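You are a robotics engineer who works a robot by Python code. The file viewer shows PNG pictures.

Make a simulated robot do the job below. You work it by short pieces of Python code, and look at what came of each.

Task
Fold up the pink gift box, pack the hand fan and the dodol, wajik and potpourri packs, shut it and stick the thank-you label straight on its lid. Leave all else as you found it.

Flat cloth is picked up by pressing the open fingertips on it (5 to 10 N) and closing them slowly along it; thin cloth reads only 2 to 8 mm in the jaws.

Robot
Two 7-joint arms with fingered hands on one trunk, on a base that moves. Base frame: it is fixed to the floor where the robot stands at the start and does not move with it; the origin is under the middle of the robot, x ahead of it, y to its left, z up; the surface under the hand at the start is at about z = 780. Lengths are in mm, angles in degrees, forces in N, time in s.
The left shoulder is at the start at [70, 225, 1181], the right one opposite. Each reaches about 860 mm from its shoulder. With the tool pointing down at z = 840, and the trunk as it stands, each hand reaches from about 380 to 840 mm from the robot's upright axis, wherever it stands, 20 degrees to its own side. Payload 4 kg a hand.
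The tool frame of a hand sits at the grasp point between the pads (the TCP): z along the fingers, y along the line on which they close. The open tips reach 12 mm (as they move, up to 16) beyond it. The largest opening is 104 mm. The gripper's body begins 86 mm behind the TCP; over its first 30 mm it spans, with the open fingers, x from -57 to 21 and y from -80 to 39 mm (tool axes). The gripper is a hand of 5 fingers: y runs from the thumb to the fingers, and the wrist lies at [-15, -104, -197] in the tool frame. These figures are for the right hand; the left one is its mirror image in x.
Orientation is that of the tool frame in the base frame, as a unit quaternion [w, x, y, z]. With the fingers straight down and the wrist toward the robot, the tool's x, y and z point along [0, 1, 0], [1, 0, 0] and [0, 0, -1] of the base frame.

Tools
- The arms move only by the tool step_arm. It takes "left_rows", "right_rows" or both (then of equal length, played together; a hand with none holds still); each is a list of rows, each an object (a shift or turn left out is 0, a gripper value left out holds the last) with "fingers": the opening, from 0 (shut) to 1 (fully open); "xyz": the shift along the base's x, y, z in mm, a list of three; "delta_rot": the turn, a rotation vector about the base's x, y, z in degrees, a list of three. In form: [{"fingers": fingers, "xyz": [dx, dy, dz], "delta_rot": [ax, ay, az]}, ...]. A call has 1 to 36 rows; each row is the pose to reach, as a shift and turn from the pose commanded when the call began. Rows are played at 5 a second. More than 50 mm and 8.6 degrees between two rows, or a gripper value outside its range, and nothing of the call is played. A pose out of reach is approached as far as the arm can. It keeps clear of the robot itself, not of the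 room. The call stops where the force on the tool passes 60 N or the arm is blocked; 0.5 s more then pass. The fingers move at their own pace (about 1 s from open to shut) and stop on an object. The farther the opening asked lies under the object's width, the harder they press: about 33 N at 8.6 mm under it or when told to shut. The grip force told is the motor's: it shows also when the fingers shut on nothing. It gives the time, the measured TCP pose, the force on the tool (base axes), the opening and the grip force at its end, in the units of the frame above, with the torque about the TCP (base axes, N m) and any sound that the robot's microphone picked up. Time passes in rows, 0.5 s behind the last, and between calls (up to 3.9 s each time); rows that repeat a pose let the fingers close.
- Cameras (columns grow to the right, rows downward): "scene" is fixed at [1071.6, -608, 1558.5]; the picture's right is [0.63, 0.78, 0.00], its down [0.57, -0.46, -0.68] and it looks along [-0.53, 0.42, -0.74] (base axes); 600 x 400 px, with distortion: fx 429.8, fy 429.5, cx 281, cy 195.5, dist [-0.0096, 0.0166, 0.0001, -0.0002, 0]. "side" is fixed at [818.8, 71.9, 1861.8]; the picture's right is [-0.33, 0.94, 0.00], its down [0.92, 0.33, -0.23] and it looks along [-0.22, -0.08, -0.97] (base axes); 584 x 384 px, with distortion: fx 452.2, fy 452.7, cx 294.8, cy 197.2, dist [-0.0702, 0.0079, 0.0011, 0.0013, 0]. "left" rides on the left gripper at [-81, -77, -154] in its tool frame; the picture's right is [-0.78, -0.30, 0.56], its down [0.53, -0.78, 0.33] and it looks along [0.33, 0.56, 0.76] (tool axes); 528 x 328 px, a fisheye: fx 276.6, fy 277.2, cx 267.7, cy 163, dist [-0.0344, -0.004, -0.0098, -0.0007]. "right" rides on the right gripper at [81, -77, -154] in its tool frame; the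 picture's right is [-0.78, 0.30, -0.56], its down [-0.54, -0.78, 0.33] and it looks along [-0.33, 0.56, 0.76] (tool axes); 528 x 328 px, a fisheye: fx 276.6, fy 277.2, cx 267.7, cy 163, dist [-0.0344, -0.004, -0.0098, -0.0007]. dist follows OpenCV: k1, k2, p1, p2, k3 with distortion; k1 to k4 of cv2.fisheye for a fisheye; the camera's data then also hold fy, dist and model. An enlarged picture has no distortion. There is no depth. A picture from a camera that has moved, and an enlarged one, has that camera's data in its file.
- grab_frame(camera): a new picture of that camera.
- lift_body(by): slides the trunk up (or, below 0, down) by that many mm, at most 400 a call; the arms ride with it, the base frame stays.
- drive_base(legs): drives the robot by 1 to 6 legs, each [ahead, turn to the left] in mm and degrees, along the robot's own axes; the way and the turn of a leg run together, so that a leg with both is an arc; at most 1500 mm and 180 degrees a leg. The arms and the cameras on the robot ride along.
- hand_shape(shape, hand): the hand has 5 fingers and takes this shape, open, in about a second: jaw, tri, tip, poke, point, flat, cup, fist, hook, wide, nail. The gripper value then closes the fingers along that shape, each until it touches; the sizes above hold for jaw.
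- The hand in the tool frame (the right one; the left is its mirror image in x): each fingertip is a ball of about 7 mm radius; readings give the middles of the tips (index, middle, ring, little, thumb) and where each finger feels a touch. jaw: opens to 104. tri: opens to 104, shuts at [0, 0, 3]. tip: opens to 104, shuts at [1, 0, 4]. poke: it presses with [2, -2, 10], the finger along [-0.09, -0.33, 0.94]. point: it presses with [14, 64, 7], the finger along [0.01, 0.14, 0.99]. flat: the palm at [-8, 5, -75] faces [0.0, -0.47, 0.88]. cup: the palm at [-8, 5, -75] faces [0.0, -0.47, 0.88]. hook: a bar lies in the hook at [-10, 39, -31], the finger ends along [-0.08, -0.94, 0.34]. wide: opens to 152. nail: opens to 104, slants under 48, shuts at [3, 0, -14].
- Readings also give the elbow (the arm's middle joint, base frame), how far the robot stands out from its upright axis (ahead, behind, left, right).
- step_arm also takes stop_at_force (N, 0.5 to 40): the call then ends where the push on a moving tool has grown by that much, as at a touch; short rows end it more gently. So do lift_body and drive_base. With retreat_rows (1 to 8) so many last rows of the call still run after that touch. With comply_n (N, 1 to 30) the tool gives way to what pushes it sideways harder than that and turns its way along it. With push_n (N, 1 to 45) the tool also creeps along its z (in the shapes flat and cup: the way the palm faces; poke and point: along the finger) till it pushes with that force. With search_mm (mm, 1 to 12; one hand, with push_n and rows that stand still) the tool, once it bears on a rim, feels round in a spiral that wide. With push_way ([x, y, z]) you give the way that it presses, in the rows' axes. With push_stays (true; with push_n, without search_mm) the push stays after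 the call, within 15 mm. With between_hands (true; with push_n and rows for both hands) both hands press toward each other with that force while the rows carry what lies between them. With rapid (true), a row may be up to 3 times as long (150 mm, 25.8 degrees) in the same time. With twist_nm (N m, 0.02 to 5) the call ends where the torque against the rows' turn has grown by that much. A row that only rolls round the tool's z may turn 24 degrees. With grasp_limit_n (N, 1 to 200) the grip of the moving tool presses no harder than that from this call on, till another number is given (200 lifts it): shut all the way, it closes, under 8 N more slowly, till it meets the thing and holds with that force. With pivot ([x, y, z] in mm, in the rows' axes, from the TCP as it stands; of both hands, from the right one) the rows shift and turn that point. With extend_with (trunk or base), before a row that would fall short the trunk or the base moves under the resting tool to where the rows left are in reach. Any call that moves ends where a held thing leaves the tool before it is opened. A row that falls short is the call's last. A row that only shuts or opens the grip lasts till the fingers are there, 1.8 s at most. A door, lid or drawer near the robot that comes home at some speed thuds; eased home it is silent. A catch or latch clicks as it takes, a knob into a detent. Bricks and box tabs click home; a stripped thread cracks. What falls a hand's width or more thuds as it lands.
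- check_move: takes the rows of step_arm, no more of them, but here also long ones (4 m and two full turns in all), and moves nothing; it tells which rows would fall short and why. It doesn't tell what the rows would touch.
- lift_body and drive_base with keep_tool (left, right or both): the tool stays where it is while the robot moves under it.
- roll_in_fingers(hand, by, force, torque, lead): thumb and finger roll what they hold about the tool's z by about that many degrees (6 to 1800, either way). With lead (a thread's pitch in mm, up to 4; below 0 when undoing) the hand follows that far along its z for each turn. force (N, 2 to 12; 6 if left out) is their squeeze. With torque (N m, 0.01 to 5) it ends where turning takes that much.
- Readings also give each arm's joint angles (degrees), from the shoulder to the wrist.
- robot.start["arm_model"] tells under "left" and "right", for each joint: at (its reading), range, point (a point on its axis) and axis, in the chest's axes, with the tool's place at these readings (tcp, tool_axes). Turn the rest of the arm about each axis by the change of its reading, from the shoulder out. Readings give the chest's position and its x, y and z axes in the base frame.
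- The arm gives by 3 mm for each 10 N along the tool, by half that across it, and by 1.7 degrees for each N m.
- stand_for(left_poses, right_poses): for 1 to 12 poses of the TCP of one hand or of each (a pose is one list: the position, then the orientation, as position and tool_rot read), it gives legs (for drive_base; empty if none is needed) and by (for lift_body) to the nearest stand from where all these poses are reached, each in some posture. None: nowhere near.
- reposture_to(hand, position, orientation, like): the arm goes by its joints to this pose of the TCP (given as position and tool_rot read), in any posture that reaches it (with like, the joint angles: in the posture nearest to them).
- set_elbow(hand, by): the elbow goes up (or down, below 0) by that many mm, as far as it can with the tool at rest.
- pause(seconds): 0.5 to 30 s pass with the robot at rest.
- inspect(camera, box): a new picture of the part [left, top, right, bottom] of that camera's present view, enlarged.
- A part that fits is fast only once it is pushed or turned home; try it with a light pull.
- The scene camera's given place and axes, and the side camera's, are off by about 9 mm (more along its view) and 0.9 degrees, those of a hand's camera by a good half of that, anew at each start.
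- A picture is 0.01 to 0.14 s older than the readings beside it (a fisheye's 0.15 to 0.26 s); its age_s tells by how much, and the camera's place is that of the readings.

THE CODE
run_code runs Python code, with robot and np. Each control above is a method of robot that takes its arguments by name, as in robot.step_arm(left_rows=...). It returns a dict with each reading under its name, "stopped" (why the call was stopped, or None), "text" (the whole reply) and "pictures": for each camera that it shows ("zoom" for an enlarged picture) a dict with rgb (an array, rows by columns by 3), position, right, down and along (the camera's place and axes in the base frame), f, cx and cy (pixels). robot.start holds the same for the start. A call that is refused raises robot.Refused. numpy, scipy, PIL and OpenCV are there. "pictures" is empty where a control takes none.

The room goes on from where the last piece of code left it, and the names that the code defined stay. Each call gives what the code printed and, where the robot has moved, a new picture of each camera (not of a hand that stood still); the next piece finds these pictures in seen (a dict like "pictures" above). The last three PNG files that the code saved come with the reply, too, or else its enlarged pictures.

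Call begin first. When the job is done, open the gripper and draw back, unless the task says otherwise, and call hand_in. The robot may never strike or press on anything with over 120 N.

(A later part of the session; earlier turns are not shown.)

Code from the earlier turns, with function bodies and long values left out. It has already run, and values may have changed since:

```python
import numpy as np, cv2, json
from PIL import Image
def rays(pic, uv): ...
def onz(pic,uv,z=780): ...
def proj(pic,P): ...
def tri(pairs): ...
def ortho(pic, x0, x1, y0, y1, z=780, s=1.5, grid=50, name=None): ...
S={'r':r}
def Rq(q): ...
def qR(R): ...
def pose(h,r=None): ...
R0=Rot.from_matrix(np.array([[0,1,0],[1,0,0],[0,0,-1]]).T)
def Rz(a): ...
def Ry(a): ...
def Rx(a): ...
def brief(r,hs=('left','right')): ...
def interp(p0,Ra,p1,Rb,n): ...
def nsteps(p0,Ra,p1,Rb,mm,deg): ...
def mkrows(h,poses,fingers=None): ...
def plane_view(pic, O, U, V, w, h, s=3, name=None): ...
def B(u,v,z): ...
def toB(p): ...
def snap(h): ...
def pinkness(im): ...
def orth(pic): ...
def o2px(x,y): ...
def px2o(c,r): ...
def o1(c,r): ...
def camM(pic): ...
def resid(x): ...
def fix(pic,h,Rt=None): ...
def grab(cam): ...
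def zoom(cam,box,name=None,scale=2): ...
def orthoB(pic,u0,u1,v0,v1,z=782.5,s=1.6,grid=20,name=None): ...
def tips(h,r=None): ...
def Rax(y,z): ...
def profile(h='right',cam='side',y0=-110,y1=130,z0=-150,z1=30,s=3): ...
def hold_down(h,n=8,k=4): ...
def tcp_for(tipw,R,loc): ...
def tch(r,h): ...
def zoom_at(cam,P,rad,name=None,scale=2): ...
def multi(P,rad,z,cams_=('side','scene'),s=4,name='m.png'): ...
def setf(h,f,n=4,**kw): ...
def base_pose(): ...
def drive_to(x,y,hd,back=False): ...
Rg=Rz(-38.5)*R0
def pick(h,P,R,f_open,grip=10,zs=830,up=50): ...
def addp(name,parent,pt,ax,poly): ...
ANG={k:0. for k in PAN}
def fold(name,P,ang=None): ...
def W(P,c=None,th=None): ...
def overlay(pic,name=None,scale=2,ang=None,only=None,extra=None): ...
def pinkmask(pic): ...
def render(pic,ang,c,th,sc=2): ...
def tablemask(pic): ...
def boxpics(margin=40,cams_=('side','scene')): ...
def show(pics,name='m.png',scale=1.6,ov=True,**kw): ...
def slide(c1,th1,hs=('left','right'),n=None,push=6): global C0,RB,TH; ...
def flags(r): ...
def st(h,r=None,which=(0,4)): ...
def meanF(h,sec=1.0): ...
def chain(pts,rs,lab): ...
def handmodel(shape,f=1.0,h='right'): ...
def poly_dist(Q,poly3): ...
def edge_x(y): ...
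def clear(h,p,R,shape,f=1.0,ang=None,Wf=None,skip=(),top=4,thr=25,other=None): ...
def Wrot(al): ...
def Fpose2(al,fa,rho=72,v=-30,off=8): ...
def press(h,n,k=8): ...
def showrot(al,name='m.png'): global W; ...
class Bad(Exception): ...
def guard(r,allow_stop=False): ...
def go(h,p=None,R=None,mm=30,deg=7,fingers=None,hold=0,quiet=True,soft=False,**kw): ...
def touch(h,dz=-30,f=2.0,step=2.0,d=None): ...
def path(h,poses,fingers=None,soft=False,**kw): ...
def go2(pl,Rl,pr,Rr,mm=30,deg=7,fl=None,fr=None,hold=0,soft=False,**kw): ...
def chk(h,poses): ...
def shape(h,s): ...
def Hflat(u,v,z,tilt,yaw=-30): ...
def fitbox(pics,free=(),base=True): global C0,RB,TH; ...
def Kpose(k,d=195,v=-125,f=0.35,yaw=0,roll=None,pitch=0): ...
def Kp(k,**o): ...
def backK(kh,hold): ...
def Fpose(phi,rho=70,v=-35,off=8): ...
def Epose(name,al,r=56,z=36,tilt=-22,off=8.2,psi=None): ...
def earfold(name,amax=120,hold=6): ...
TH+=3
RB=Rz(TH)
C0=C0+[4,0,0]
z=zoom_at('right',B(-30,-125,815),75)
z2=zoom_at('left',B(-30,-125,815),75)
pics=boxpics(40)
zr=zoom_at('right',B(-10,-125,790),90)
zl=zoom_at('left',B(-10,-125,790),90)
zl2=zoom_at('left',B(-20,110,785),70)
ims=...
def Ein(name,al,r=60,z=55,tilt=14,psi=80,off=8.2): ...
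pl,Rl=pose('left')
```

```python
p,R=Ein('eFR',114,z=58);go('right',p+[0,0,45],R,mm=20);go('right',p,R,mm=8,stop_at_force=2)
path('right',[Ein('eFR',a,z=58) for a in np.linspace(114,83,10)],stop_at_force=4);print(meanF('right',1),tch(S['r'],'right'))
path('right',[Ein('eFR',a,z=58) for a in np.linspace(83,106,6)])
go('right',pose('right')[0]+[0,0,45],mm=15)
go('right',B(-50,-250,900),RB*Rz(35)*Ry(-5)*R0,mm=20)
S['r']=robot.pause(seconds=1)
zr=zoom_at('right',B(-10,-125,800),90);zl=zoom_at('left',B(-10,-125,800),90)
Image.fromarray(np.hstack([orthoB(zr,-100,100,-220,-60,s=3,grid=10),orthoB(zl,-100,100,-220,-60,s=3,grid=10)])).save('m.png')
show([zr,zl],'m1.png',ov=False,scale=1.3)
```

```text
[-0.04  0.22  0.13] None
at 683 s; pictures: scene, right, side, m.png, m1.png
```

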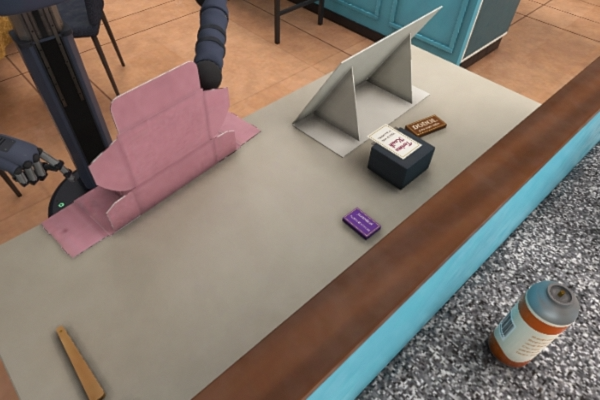

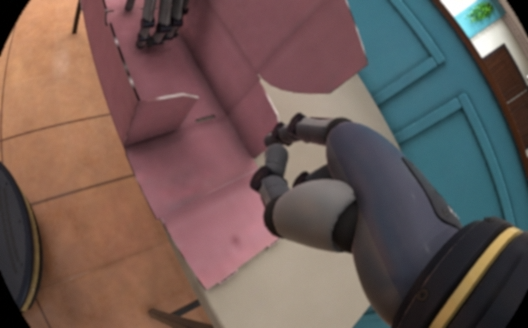

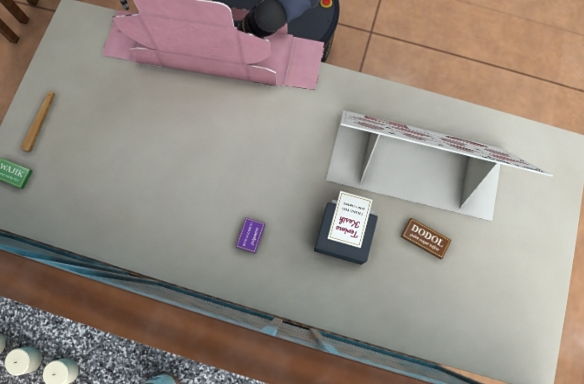

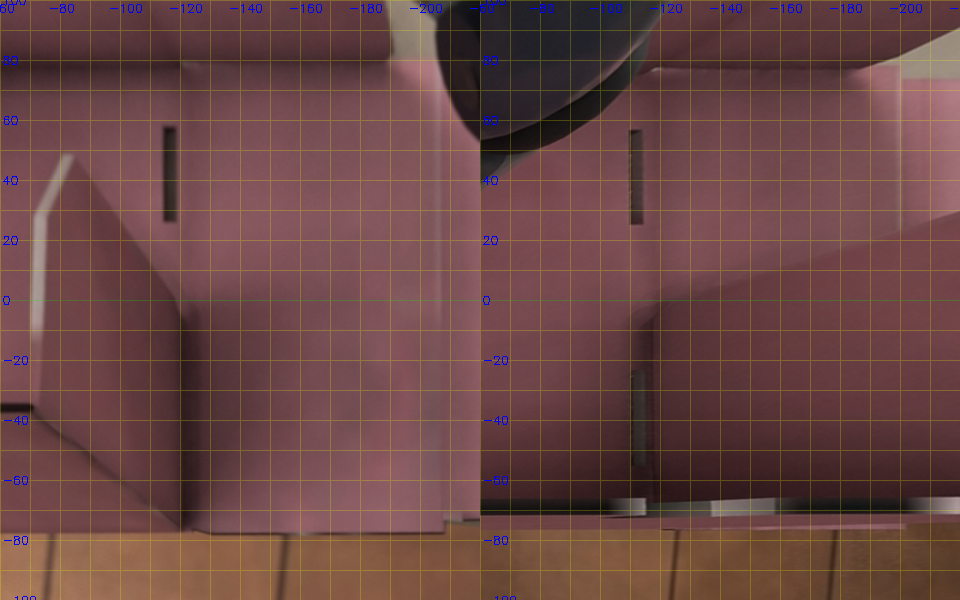

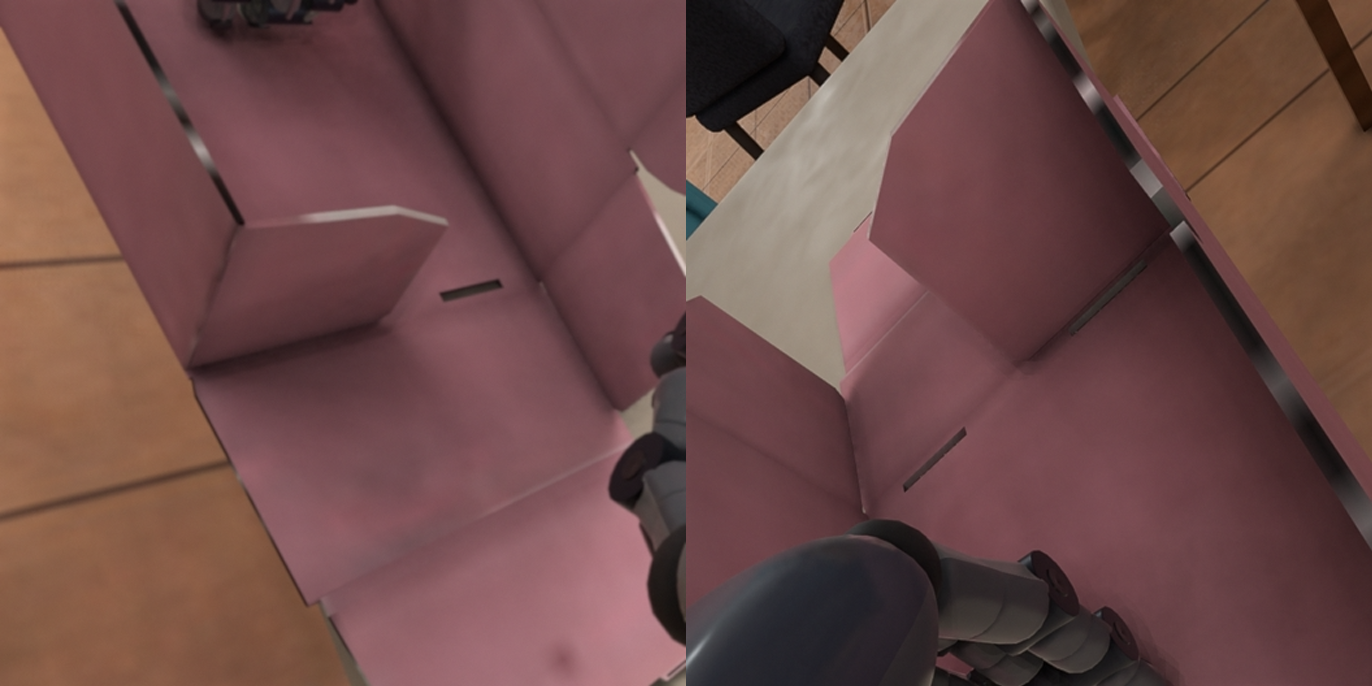

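```python
ANG['eFR']=90
go('left',pose('left')[0]+[0,0,25],mm=6)
go('left',pose('left')[0]+RB.apply([-20,0,100]),mm=15)
go('left',B(-110,150,940),RB*Rz(-70)*R0)
go('right',B(-80,-290,940),RB*Rz(40)*R0)
r=robot.drive_base(legs=[[0,-12],[98,0],[0,20]]);S['r']=r;print(r['stopped'],base_pose())
pics=boxpics(40);fitbox(pics,free=('K',));show(pics)
RLh=RB*Rz(-88)*R0;pLh=B(0,66,792)
print(chk('left',[(pLh+[0,0,130],RLh),(pLh,RLh)]))
for al in(-15,0,45,90,115):
    a=dict(ANG);a['eKR']=max(al,0);p,R=Epose('eKR',al,z=18,r=60,tilt=-18)
    print(al,clear('right',p,R,'point',1,a,skip=('ixT',),other=('left',pLh,RLh,'jaw',.7)))
print(chk('right',[Epose('eKR',al,z=18,r=60,tilt=-18) for al in(-15,0,45,90,115)]))
```

```text
None (array([-184.5, -409.7]), np.float64(8.088775692744447))
C0 [ 258.84 -347.68] TH 8.6 {'K': 90.6}
every row is in reach
-15 [(16, 'eKR', 'ix2'), (19, 'table', 'ix2')]
0 [(1, 'eKR', 'ix2'), (17, 'oR', 'ix2'), (19, 'table', 'ix2')]
45 [(4, 'eKR', 'ix2'), (16, 'oR', 'ix2'), (19, 'table', 'ix2'), (22, 'iR', 'mi2')]
90 [(5, 'eKR', 'ix2'), (15, 'oR', 'ix2'), (17, 'eFR', 'ix2'), (18, 'base', 'ix2')]
115 [(5, 'eKR', 'ix2'), (12, 'eFR', 'ix1'), (15, 'base', 'ix2'), (18, 'table', 'ix2')]
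right hand would fall short: row 1 (row 1: the arm is stretched; short by 3.0 mm and 1.0 degrees; another posture of the arm reaches the last pose; with extend_with the robot looks for a place from which the rows are in reach)
at 692 s; pictures: scene, right, left, side, m.png
```

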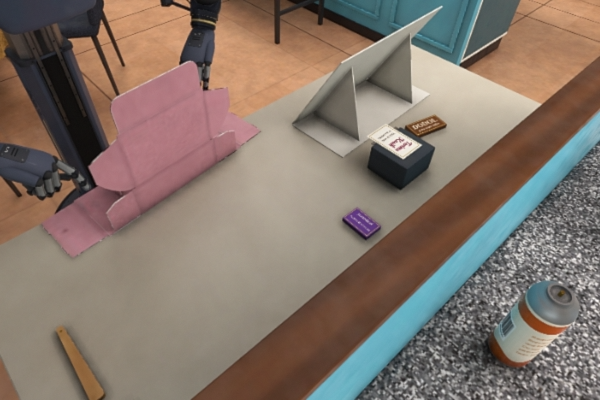

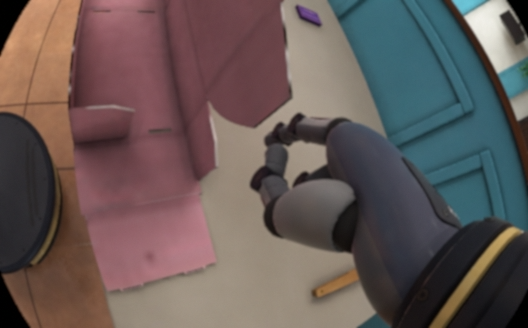

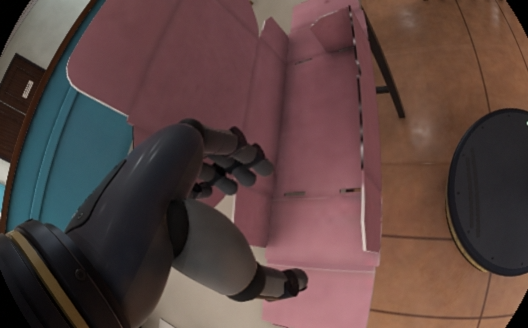

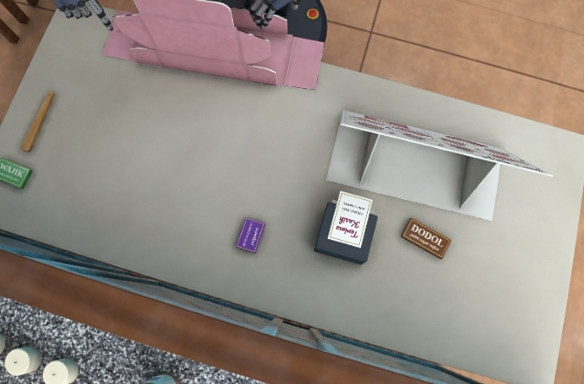

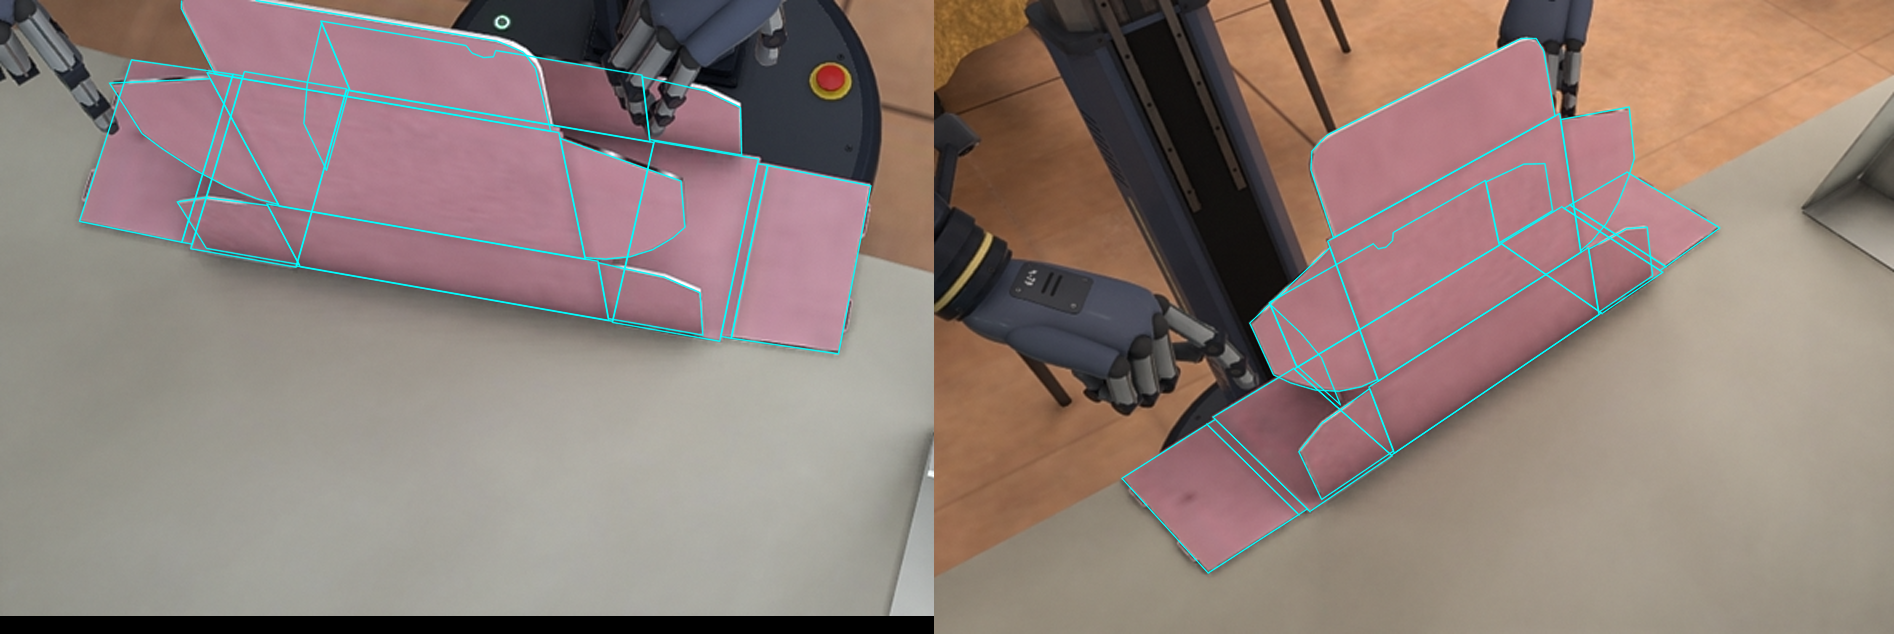

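```python
r=robot.drive_base(legs=[[45,0]]);S['r']=r;print(r['stopped'],base_pose())
pLh=B(14,66,792)
print(clear('left',pLh,RLh,'jaw',.7,skip=('thT','th2','ixT','ix2','mi2','miT','riT','ri2')))
go('left',B(-10,66,920),RLh);go('left',B(-2,66,815),RLh,mm=20)
go('left',pLh+[0,0,8],RLh,mm=5,stop_at_force=2.5)
press('left',20,10)
EK=dict(z=18,r=60,tilt=-18)
p,R=Epose('eKR',-13,**EK);q=p+RB.apply([0,-60,0])
print(chk('right',[(q+[0,0,80],R),(q,R),(p,R)]))
go('right',q+[0,0,80],R);go('right',q,R,mm=20);go('right',p,R,mm=12,stop_at_force=2)
r=path('right',[Epose('eKR',a,**EK) for a in np.linspace(-13,45,14)],stop_at_force=3.5,soft=True);print(meanF('right',.5));st('right',r)
ANG['eKR']=45
pics=boxpics(40);fitbox(pics,free=('K',));show(pics)
```

```text
None (array([-138.5, -403.6]), np.float64(8.122810031487823))
[(5, 'lid', 'palm1'), (8, 'K', 'li0'), (9, 'dL', 'wristT'), (17, 'base', 'liT')]
left tcp [ 15.   64.5 794.1] tips [[10.9, 20.9, 790.0], [13.5, 108.6, 790.0]] F [-3.2  4.4 20.4] touch [None, [8.2, 43.2, 12.5], None, None, [-3.6, -50.2, 9.5]] w 72.6  
every row is in reach
[ 1.27 -0.31  0.29]
right tcp [  56.4 -228.5  781.5] tips [[40.8, -170.0, 801.2], [38.0, -208.0, 816.5]] F [ 0.7 -1.7 -0.2] touch [[19.5, 66.7, 4.6], None, None, None, None] w 95.9  
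C0 [ 257.88 -348.88] TH 8.6 {'K': 90.6}
at 715 s; pictures: scene, right, left, side, m.png
```

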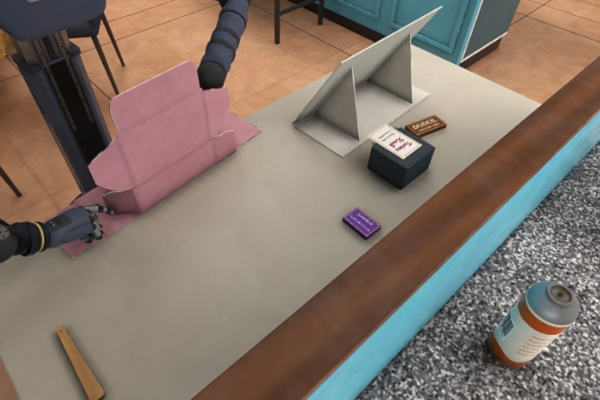

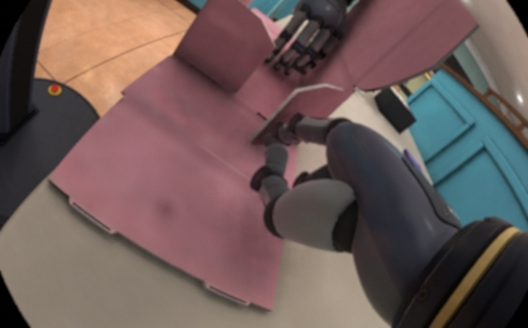

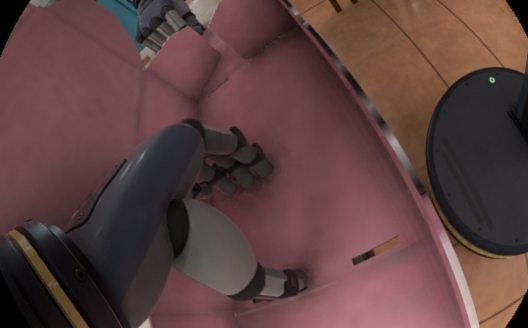

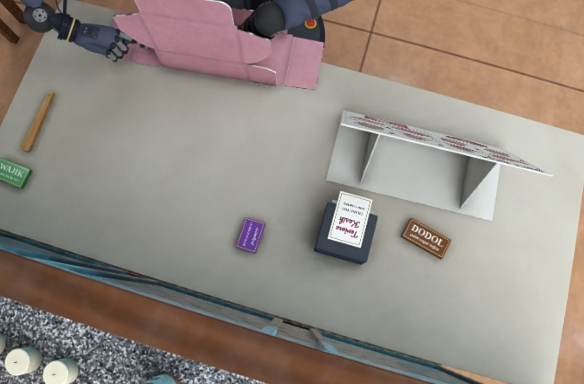

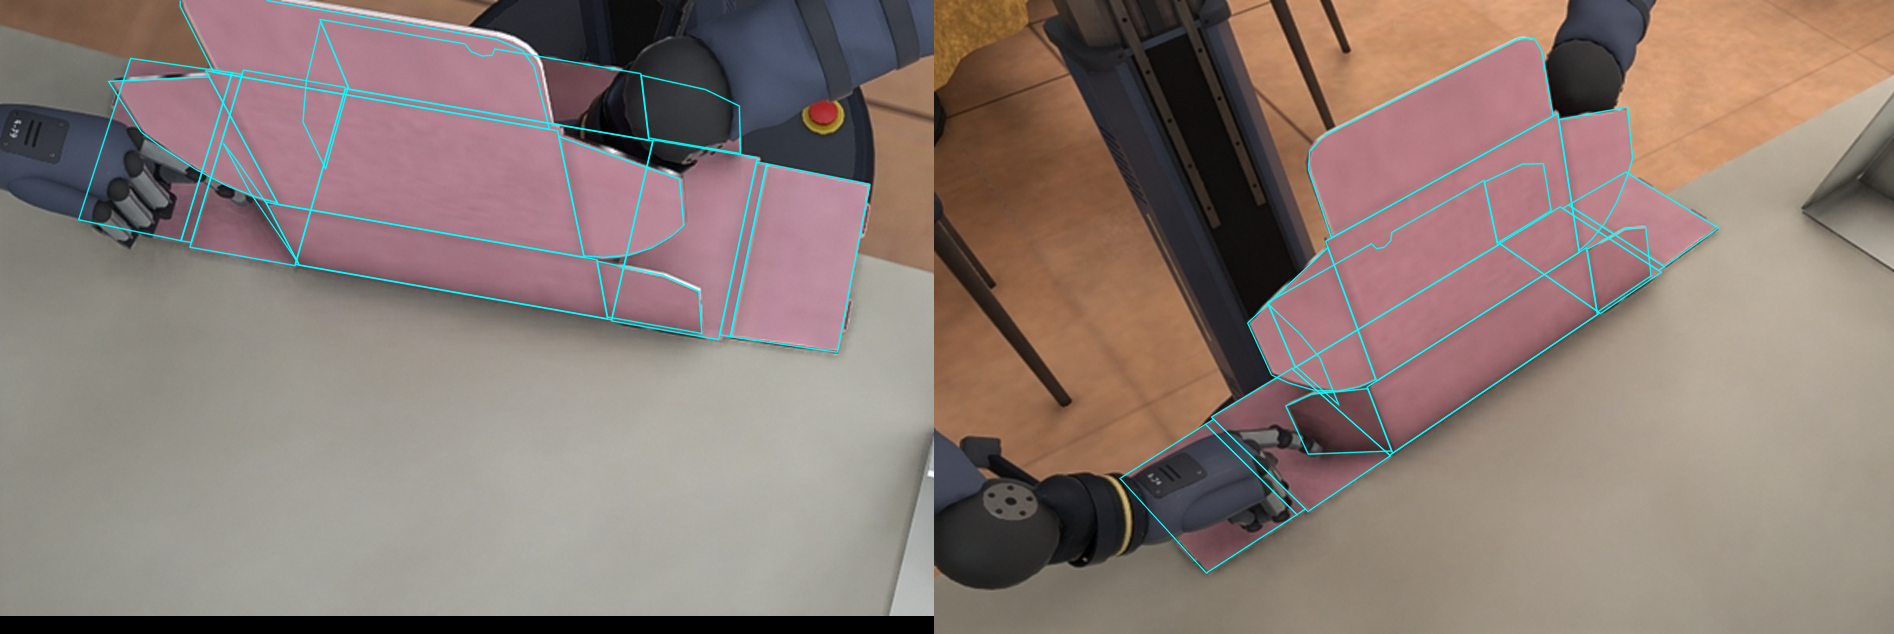

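```python
r=path('right',[Epose('eKR',a,**EK) for a in np.linspace(45,115,16)],stop_at_force=4,soft=True);st('right',r);print(meanF('right',5))
path('right',[Epose('eKR',a,**EK) for a in np.linspace(115,65,10)])
go('right',pose('right')[0]+RB.apply([0,-50,10]),mm=15)
go('right',B(-30,-250,900),RB*Rz(50)*Ry(-5)*R0,mm=20)
S['r']=robot.pause(seconds=1)
def earlook(s):
    zr=zoom_at('right',B(0,s*120,800),95);zl=zoom_at('left',B(0,s*120,800),95)
    v0,v1=(-200,-40) if s<0 else (40,200)
    Image.fromarray(np.hstack([orthoB(zr,-100,100,v0,v1,s=3,grid=10),orthoB(zl,-100,100,v0,v1,s=3,grid=10)])).save('m.png')
    show([zr,zl],'m1.png',ov=False,scale=1.3)
earlook(-1)
```

```text
right tcp [  19.4 -162.   778.4] tips [[17.1, -100.7, 796.5], [6.5, -137.6, 813.4]] F [-1.  -1.2 -0.7] touch [[10.7, 68.8, 5.5], None, None, None, None] w 0.0  
[-0.31 -0.57  0.05]
at 731 s; pictures: scene, right, side, m.png, m1.png
```

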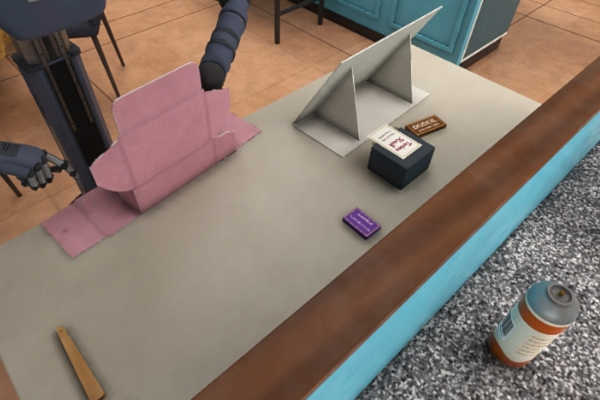

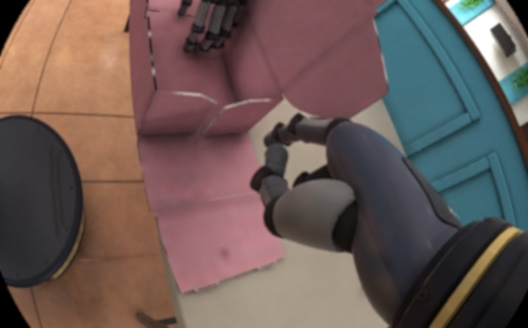

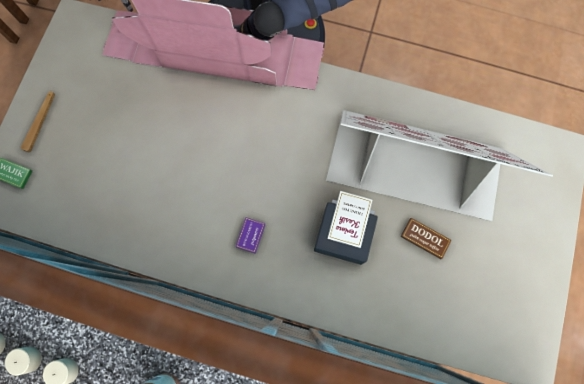

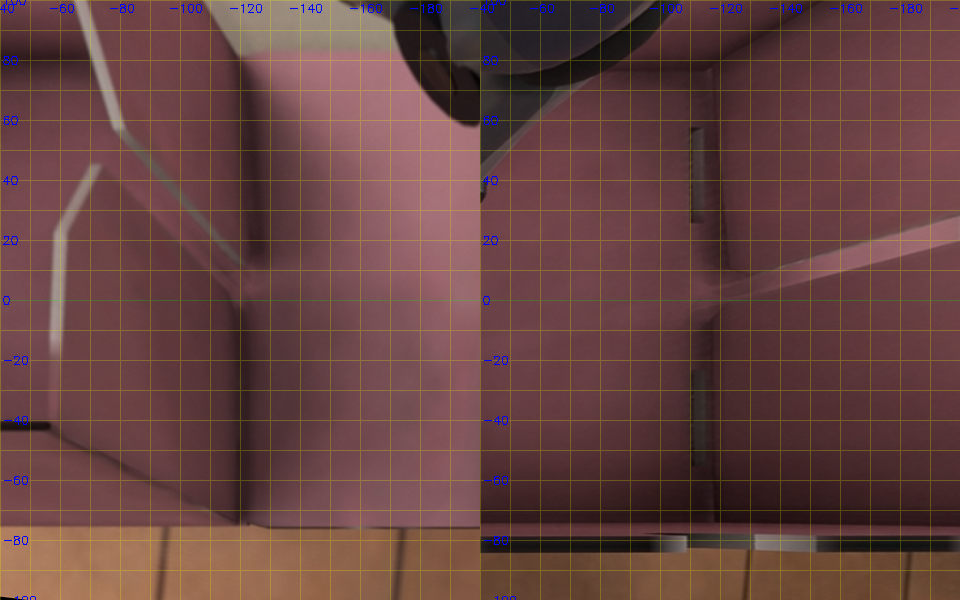

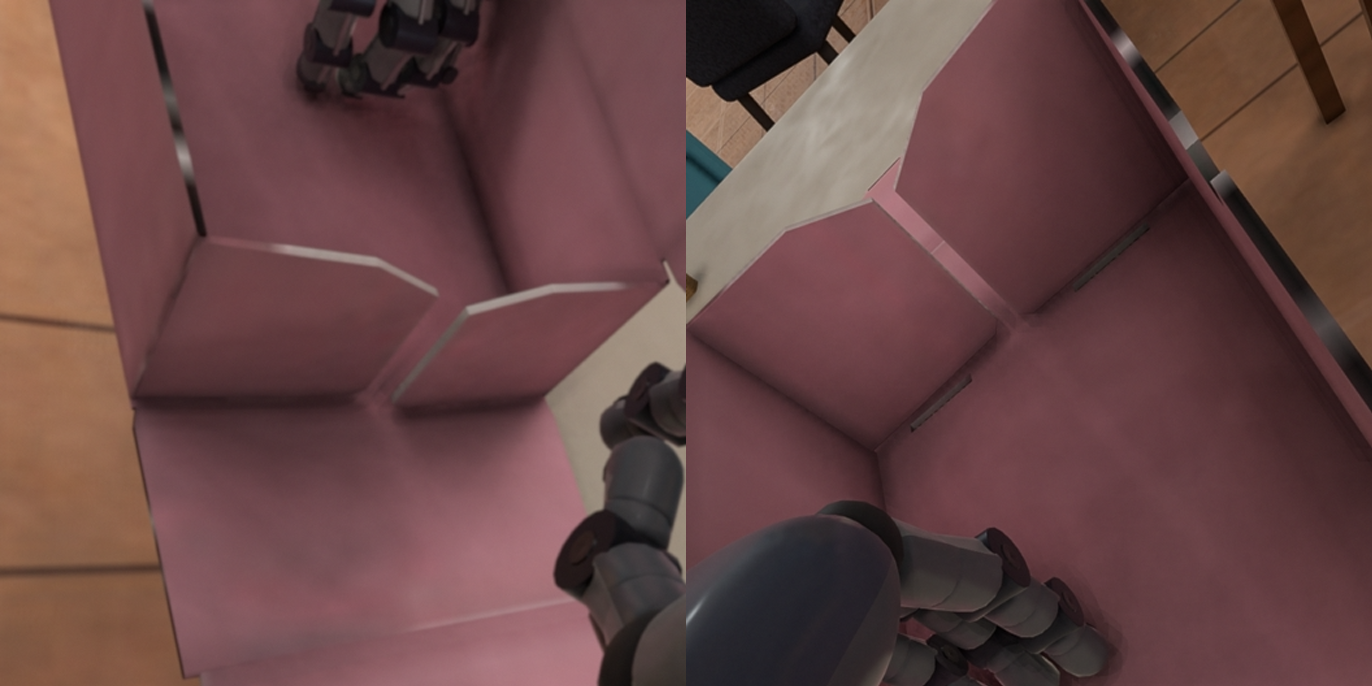

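```python
ANG['eKR']=87;ANG['F']=90
go('left',pose('left')[0]+RB.apply([-3,0,25]),mm=6)
go('left',pose('left')[0]+RB.apply([-25,0,100]),mm=15)
go('left',B(-110,170,950),RB*Rz(-60)*R0)
go('right',B(-60,-260,960),RB*Rz(30)*R0)
r=robot.drive_base(legs=[[-110,0],[0,-5]]);S['r']=r;print(r['stopped'],base_pose())
shape('right','jaw');setf('right',0.4,5)
pics=boxpics(40);fitbox(pics,free=('K',));show(pics)
Rg=RB*R0;pg=B(-77,-28,835)
print(clear('right',pg,Rg,'jaw',.4),chk('right',[(pg+[0,0,60],Rg),(pg,Rg),(pg+[0,-90,0],Rg)]))
```

```text
t 735.5 stopped=None
 left p=[147.2, -213.7, 942.8] q=[0.001, 0.958, 0.288, 0.0] F=[0.5, -1.0, 0.4] M=[-0.05, -0.01, 0.01] w=73.9 gf=0.0
   j=[37.5, 71.2, -63.7, 143.9, 57.9, -51.2, 6.0] el=[-62.0, 142.1, 1161.3]
 right p=[266.7, -598.9, 898.4] q=[0.009, 0.271, 0.962, 0.038] F=[0.0, 0.1, -0.6] M=[0.03, 0.02, -0.01] w=96.1 gf=0.2
   j=[62.2, 84.3, -97.1, 127.7, 67.3, -23.5, -3.0] el=[54.2, -933.6, 1225.5]
  * left hand out of reach, approached as far as the arm can: row 5 (row 5: joint 4 at its end (1 is at the shoulder); short by 28.0 mm and 5.0 degrees)
  * left joints allow a turn about the tool's z of: [250.0, 0.0]
Traceback (most recent call last):
  File "code77", line 4, in <module>
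    go('left',B(-110,170,950),RB*Rz(-60)*R0)
    ~~^^^^^^^^^^^^^^^^^^^^^^^^^^^^^^^^^^^^^^
  File "code51", line 10, in go
    guard(r,soft)
    ~~~~~^^^^^^^^
  File "code51", line 3, in guard
    if any('out of reach' in f for f in flags(r)): brief(r);raise Bad('reach')
                                                            ^^^^^^^^^^^^^^^^^^
Bad: reach
at 735 s; pictures: scene, left, side
```

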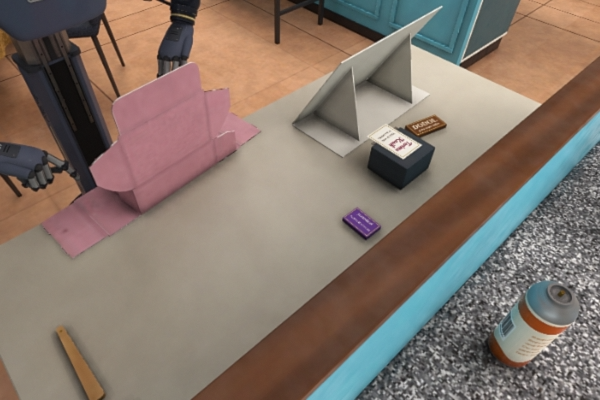

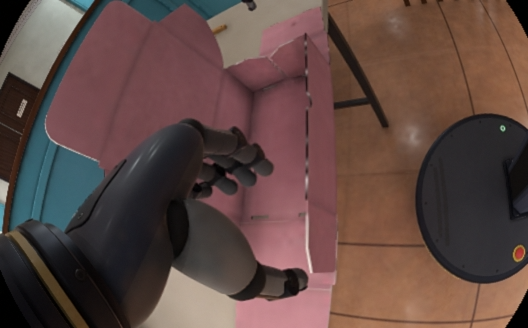

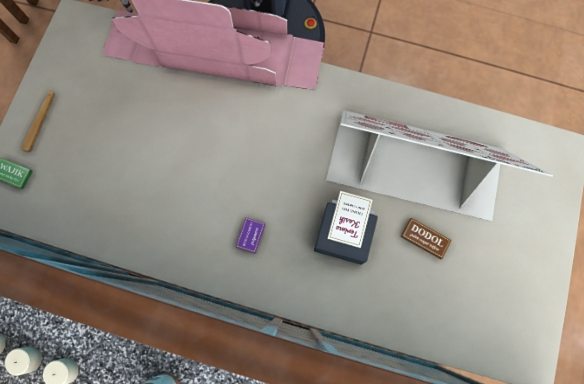

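```python
go('right',B(-20,-270,960),RB*Rz(40)*R0)
r=robot.drive_base(legs=[[-115,0],[0,-5]]);S['r']=r;print(r['stopped'],base_pose())
go('left',[190,-130,960],Rz(-30)*R0)
shape('right','jaw');setf('right',0.4,5)
pics=boxpics(40);fitbox(pics,free=('K',));show(pics)
Rg=RB*R0;pg=B(-77,-28,835)
print(clear('right',pg,Rg,'jaw',.4),chk('right',[(pg+[0,0,60],Rg),(pg,Rg),(pg+[0,-90,0],Rg)]))
```

```text
None (array([-258.2, -419.4]), np.float64(3.3422361113074035))
C0 [ 259.72 -348.16] TH 8.6 {'K': 89.6}
[(19, 'F', 'ixT')] every row is in reach
at 744 s; pictures: scene, right, left, side, m.png
```

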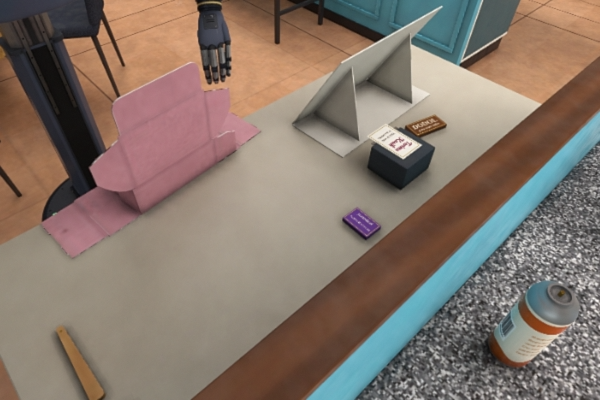

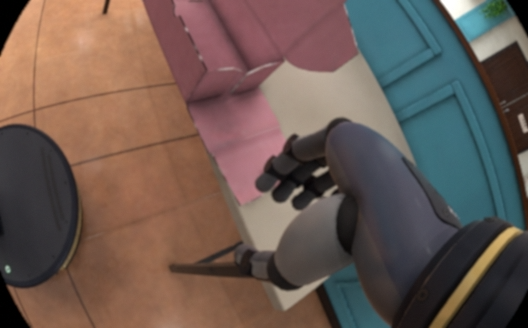

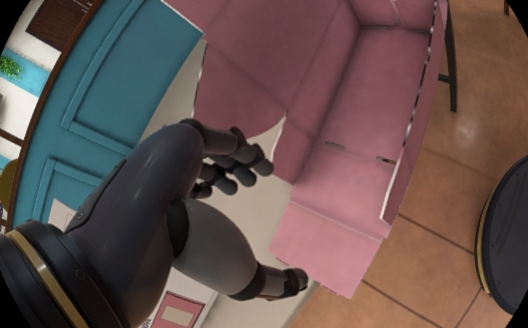

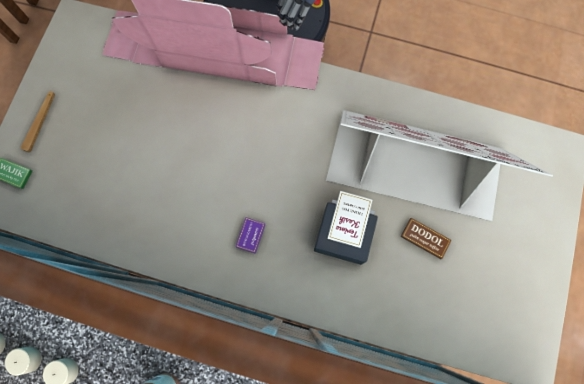

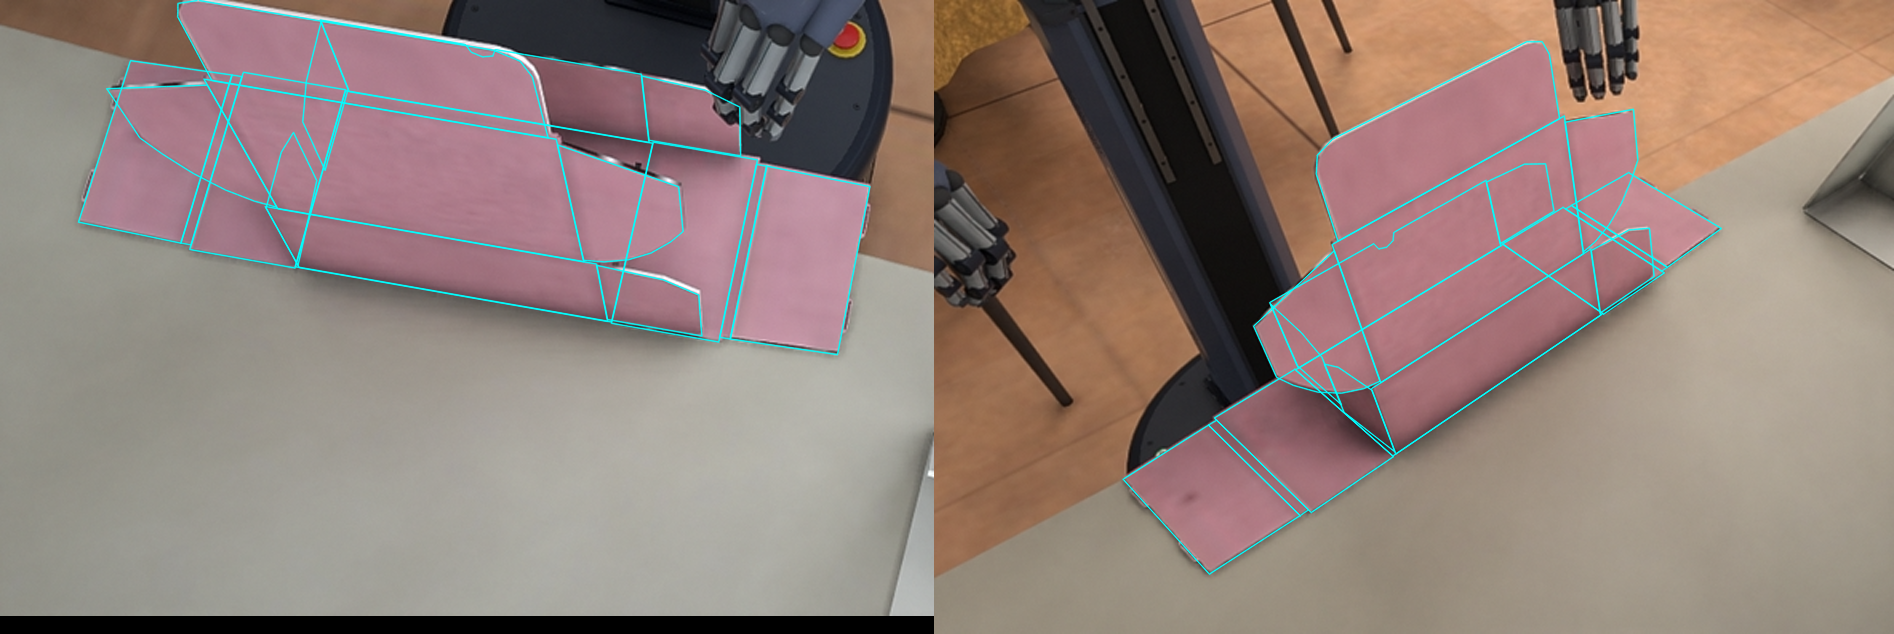

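```python
go('right',B(-90,-200,930),RB*Rz(15)*R0);go('right',pg+[0,0,70],Rg);go('right',pg,Rg,mm=12,stop_at_force=2)
setf('right',0.12,4);setf('right',0.0,5,grasp_limit_n=6);st('right',which=(0,1,2,4))
def carry(h,c1,th1,mm=8,dz=0):
    global C0,TH,RB
    c1=np.array([c1[0],c1[1],0.]);n=int(max(4,np.linalg.norm(c1-C0)/mm,abs(th1-TH)/1.5));p,R=pose(h);ps=[]
    for i in range(1,n+1):
        t=i/n;Q=Rz((th1-TH)*t);ps.append((C0+(c1-C0)*t+Q.apply(p-C0)+[0,0,dz*min(1,4*t,4*(1-t))],Q*R))
    path(h,ps);C0=c1;TH=th1;RB=Rz(TH);st(h)
carry('right',[255,-430],3)
pics=boxpics(40);fitbox(pics,free=('K',));show(pics)
```

```text
right tcp [-77.7 -27.7 837.4] tips [[-73.3, -21.4, 833.3], [-72.0, -39.0, 834.5], [-74.2, -56.3, 838.2], [-86.7, -27.2, 834.1]] F [ 0.5 -0.3  0.6] touch [[6.3, -0.2, 4.5], [-9.3, -0.9, 2.4], [-27.9, -2.1, 0.6], [-41.3, -3.4, -11.5], [-0.4, -2.5, 2.4]] w 0.3  
right tcp [-76.7 -26.5 838.4] tips [[-72.2, -20.2, 834.3], [-85.7, -26.0, 835.0]] F [-0.7 -0.6 -1.7] touch [[6.5, 0.0, 4.1], [-9.8, -1.0, 3.2], [-27.2, -2.3, -0.1], [-41.5, -3.5, -11.8], [0.2, -2.1, 2.7]] w 0.3  
C0 [ 253.32 -434.64] TH -0.7 {'K': 88.6}
at 756 s; pictures: scene, right, side, m.png
```

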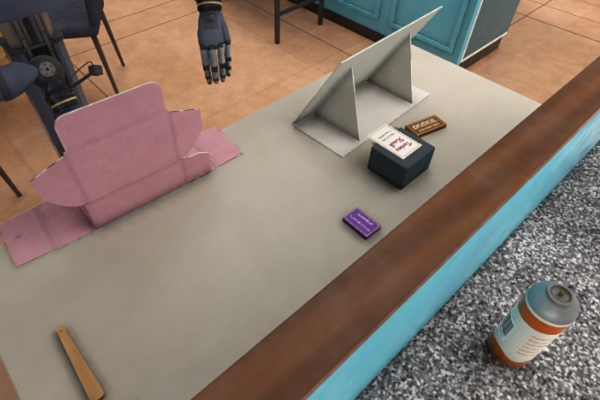

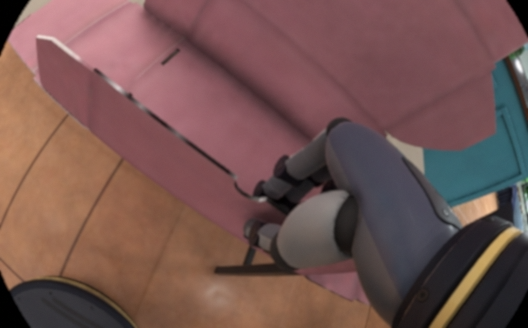

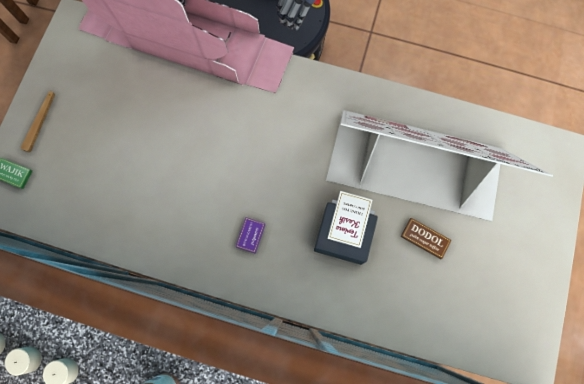

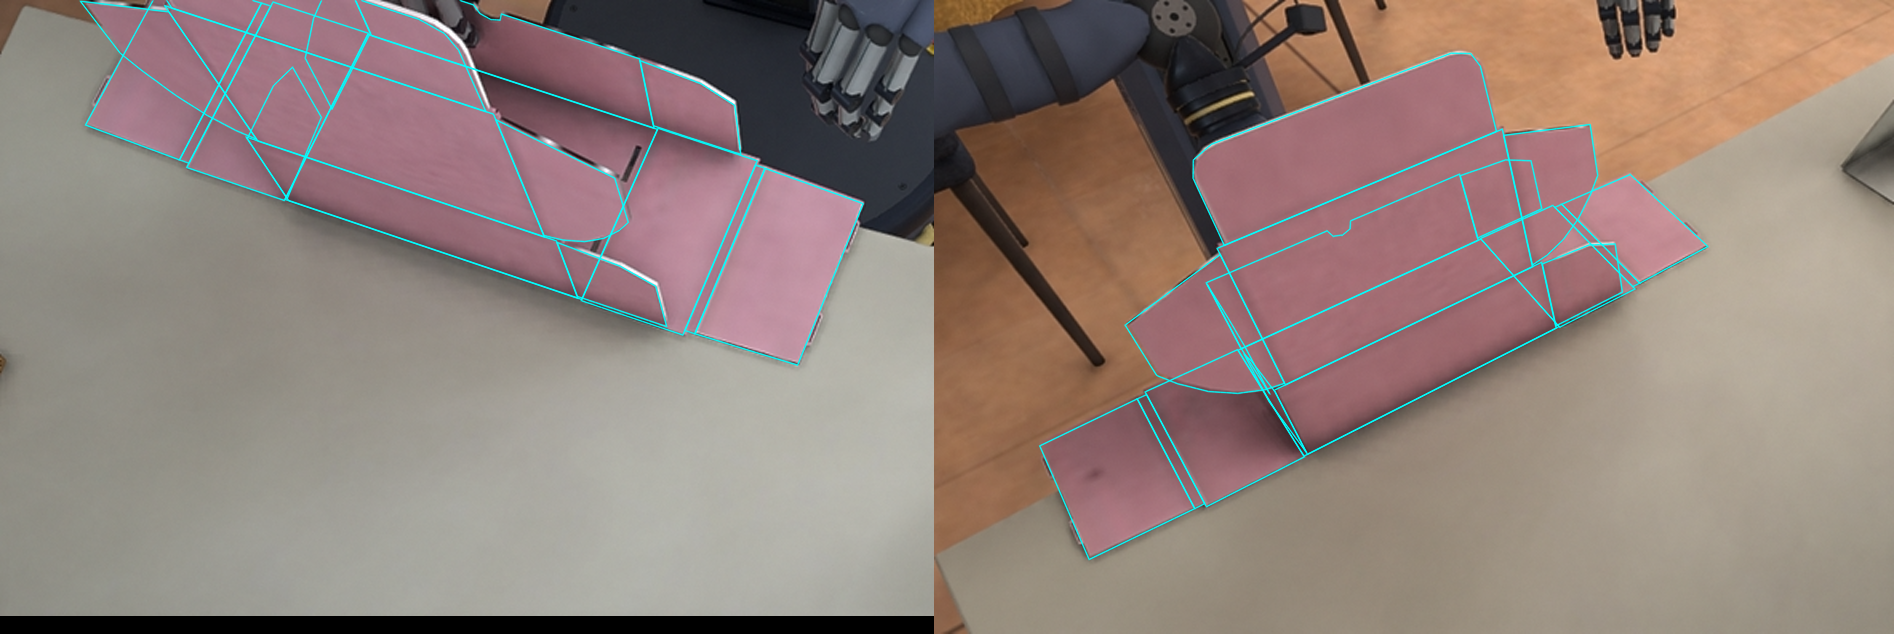

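```python
carry('right',[255,-432],2.5)
setf('right',0.15,3);setf('right',0.4,4)
go('right',pose('right')[0]+[0,0,70],mm=15)
go('right',B(-110,-230,930),RB*Rz(10)*R0)
shape('right','nail');setf('right',0.44,7);th=np.array(S['r']['right_fingertips'][4])
S['r']=robot.pause(seconds=.5)
pics=boxpics(40)+[grab('right'),grab('left')];fitbox(pics,free=('K','F'));show(pics[:2],'m1.png');show(pics[2:])
```

```text
right tcp [-72.2 -25.9 837.4] tips [[-66.7, -19.3, 833.1], [-81.2, -25.9, 834.0]] F [-0.2 -0.7 -0.2] touch [[7.1, 0.6, 4.3], [-10.5, -1.2, 2.7], None, None, [0.1, -3.4, 3.2]] w 0.3  
C0 [ 254.52 -434.08] TH -0.0 {'K': 89.1, 'F': 90.5}
at 768 s; pictures: scene, right, side, m1.png, m.png
```

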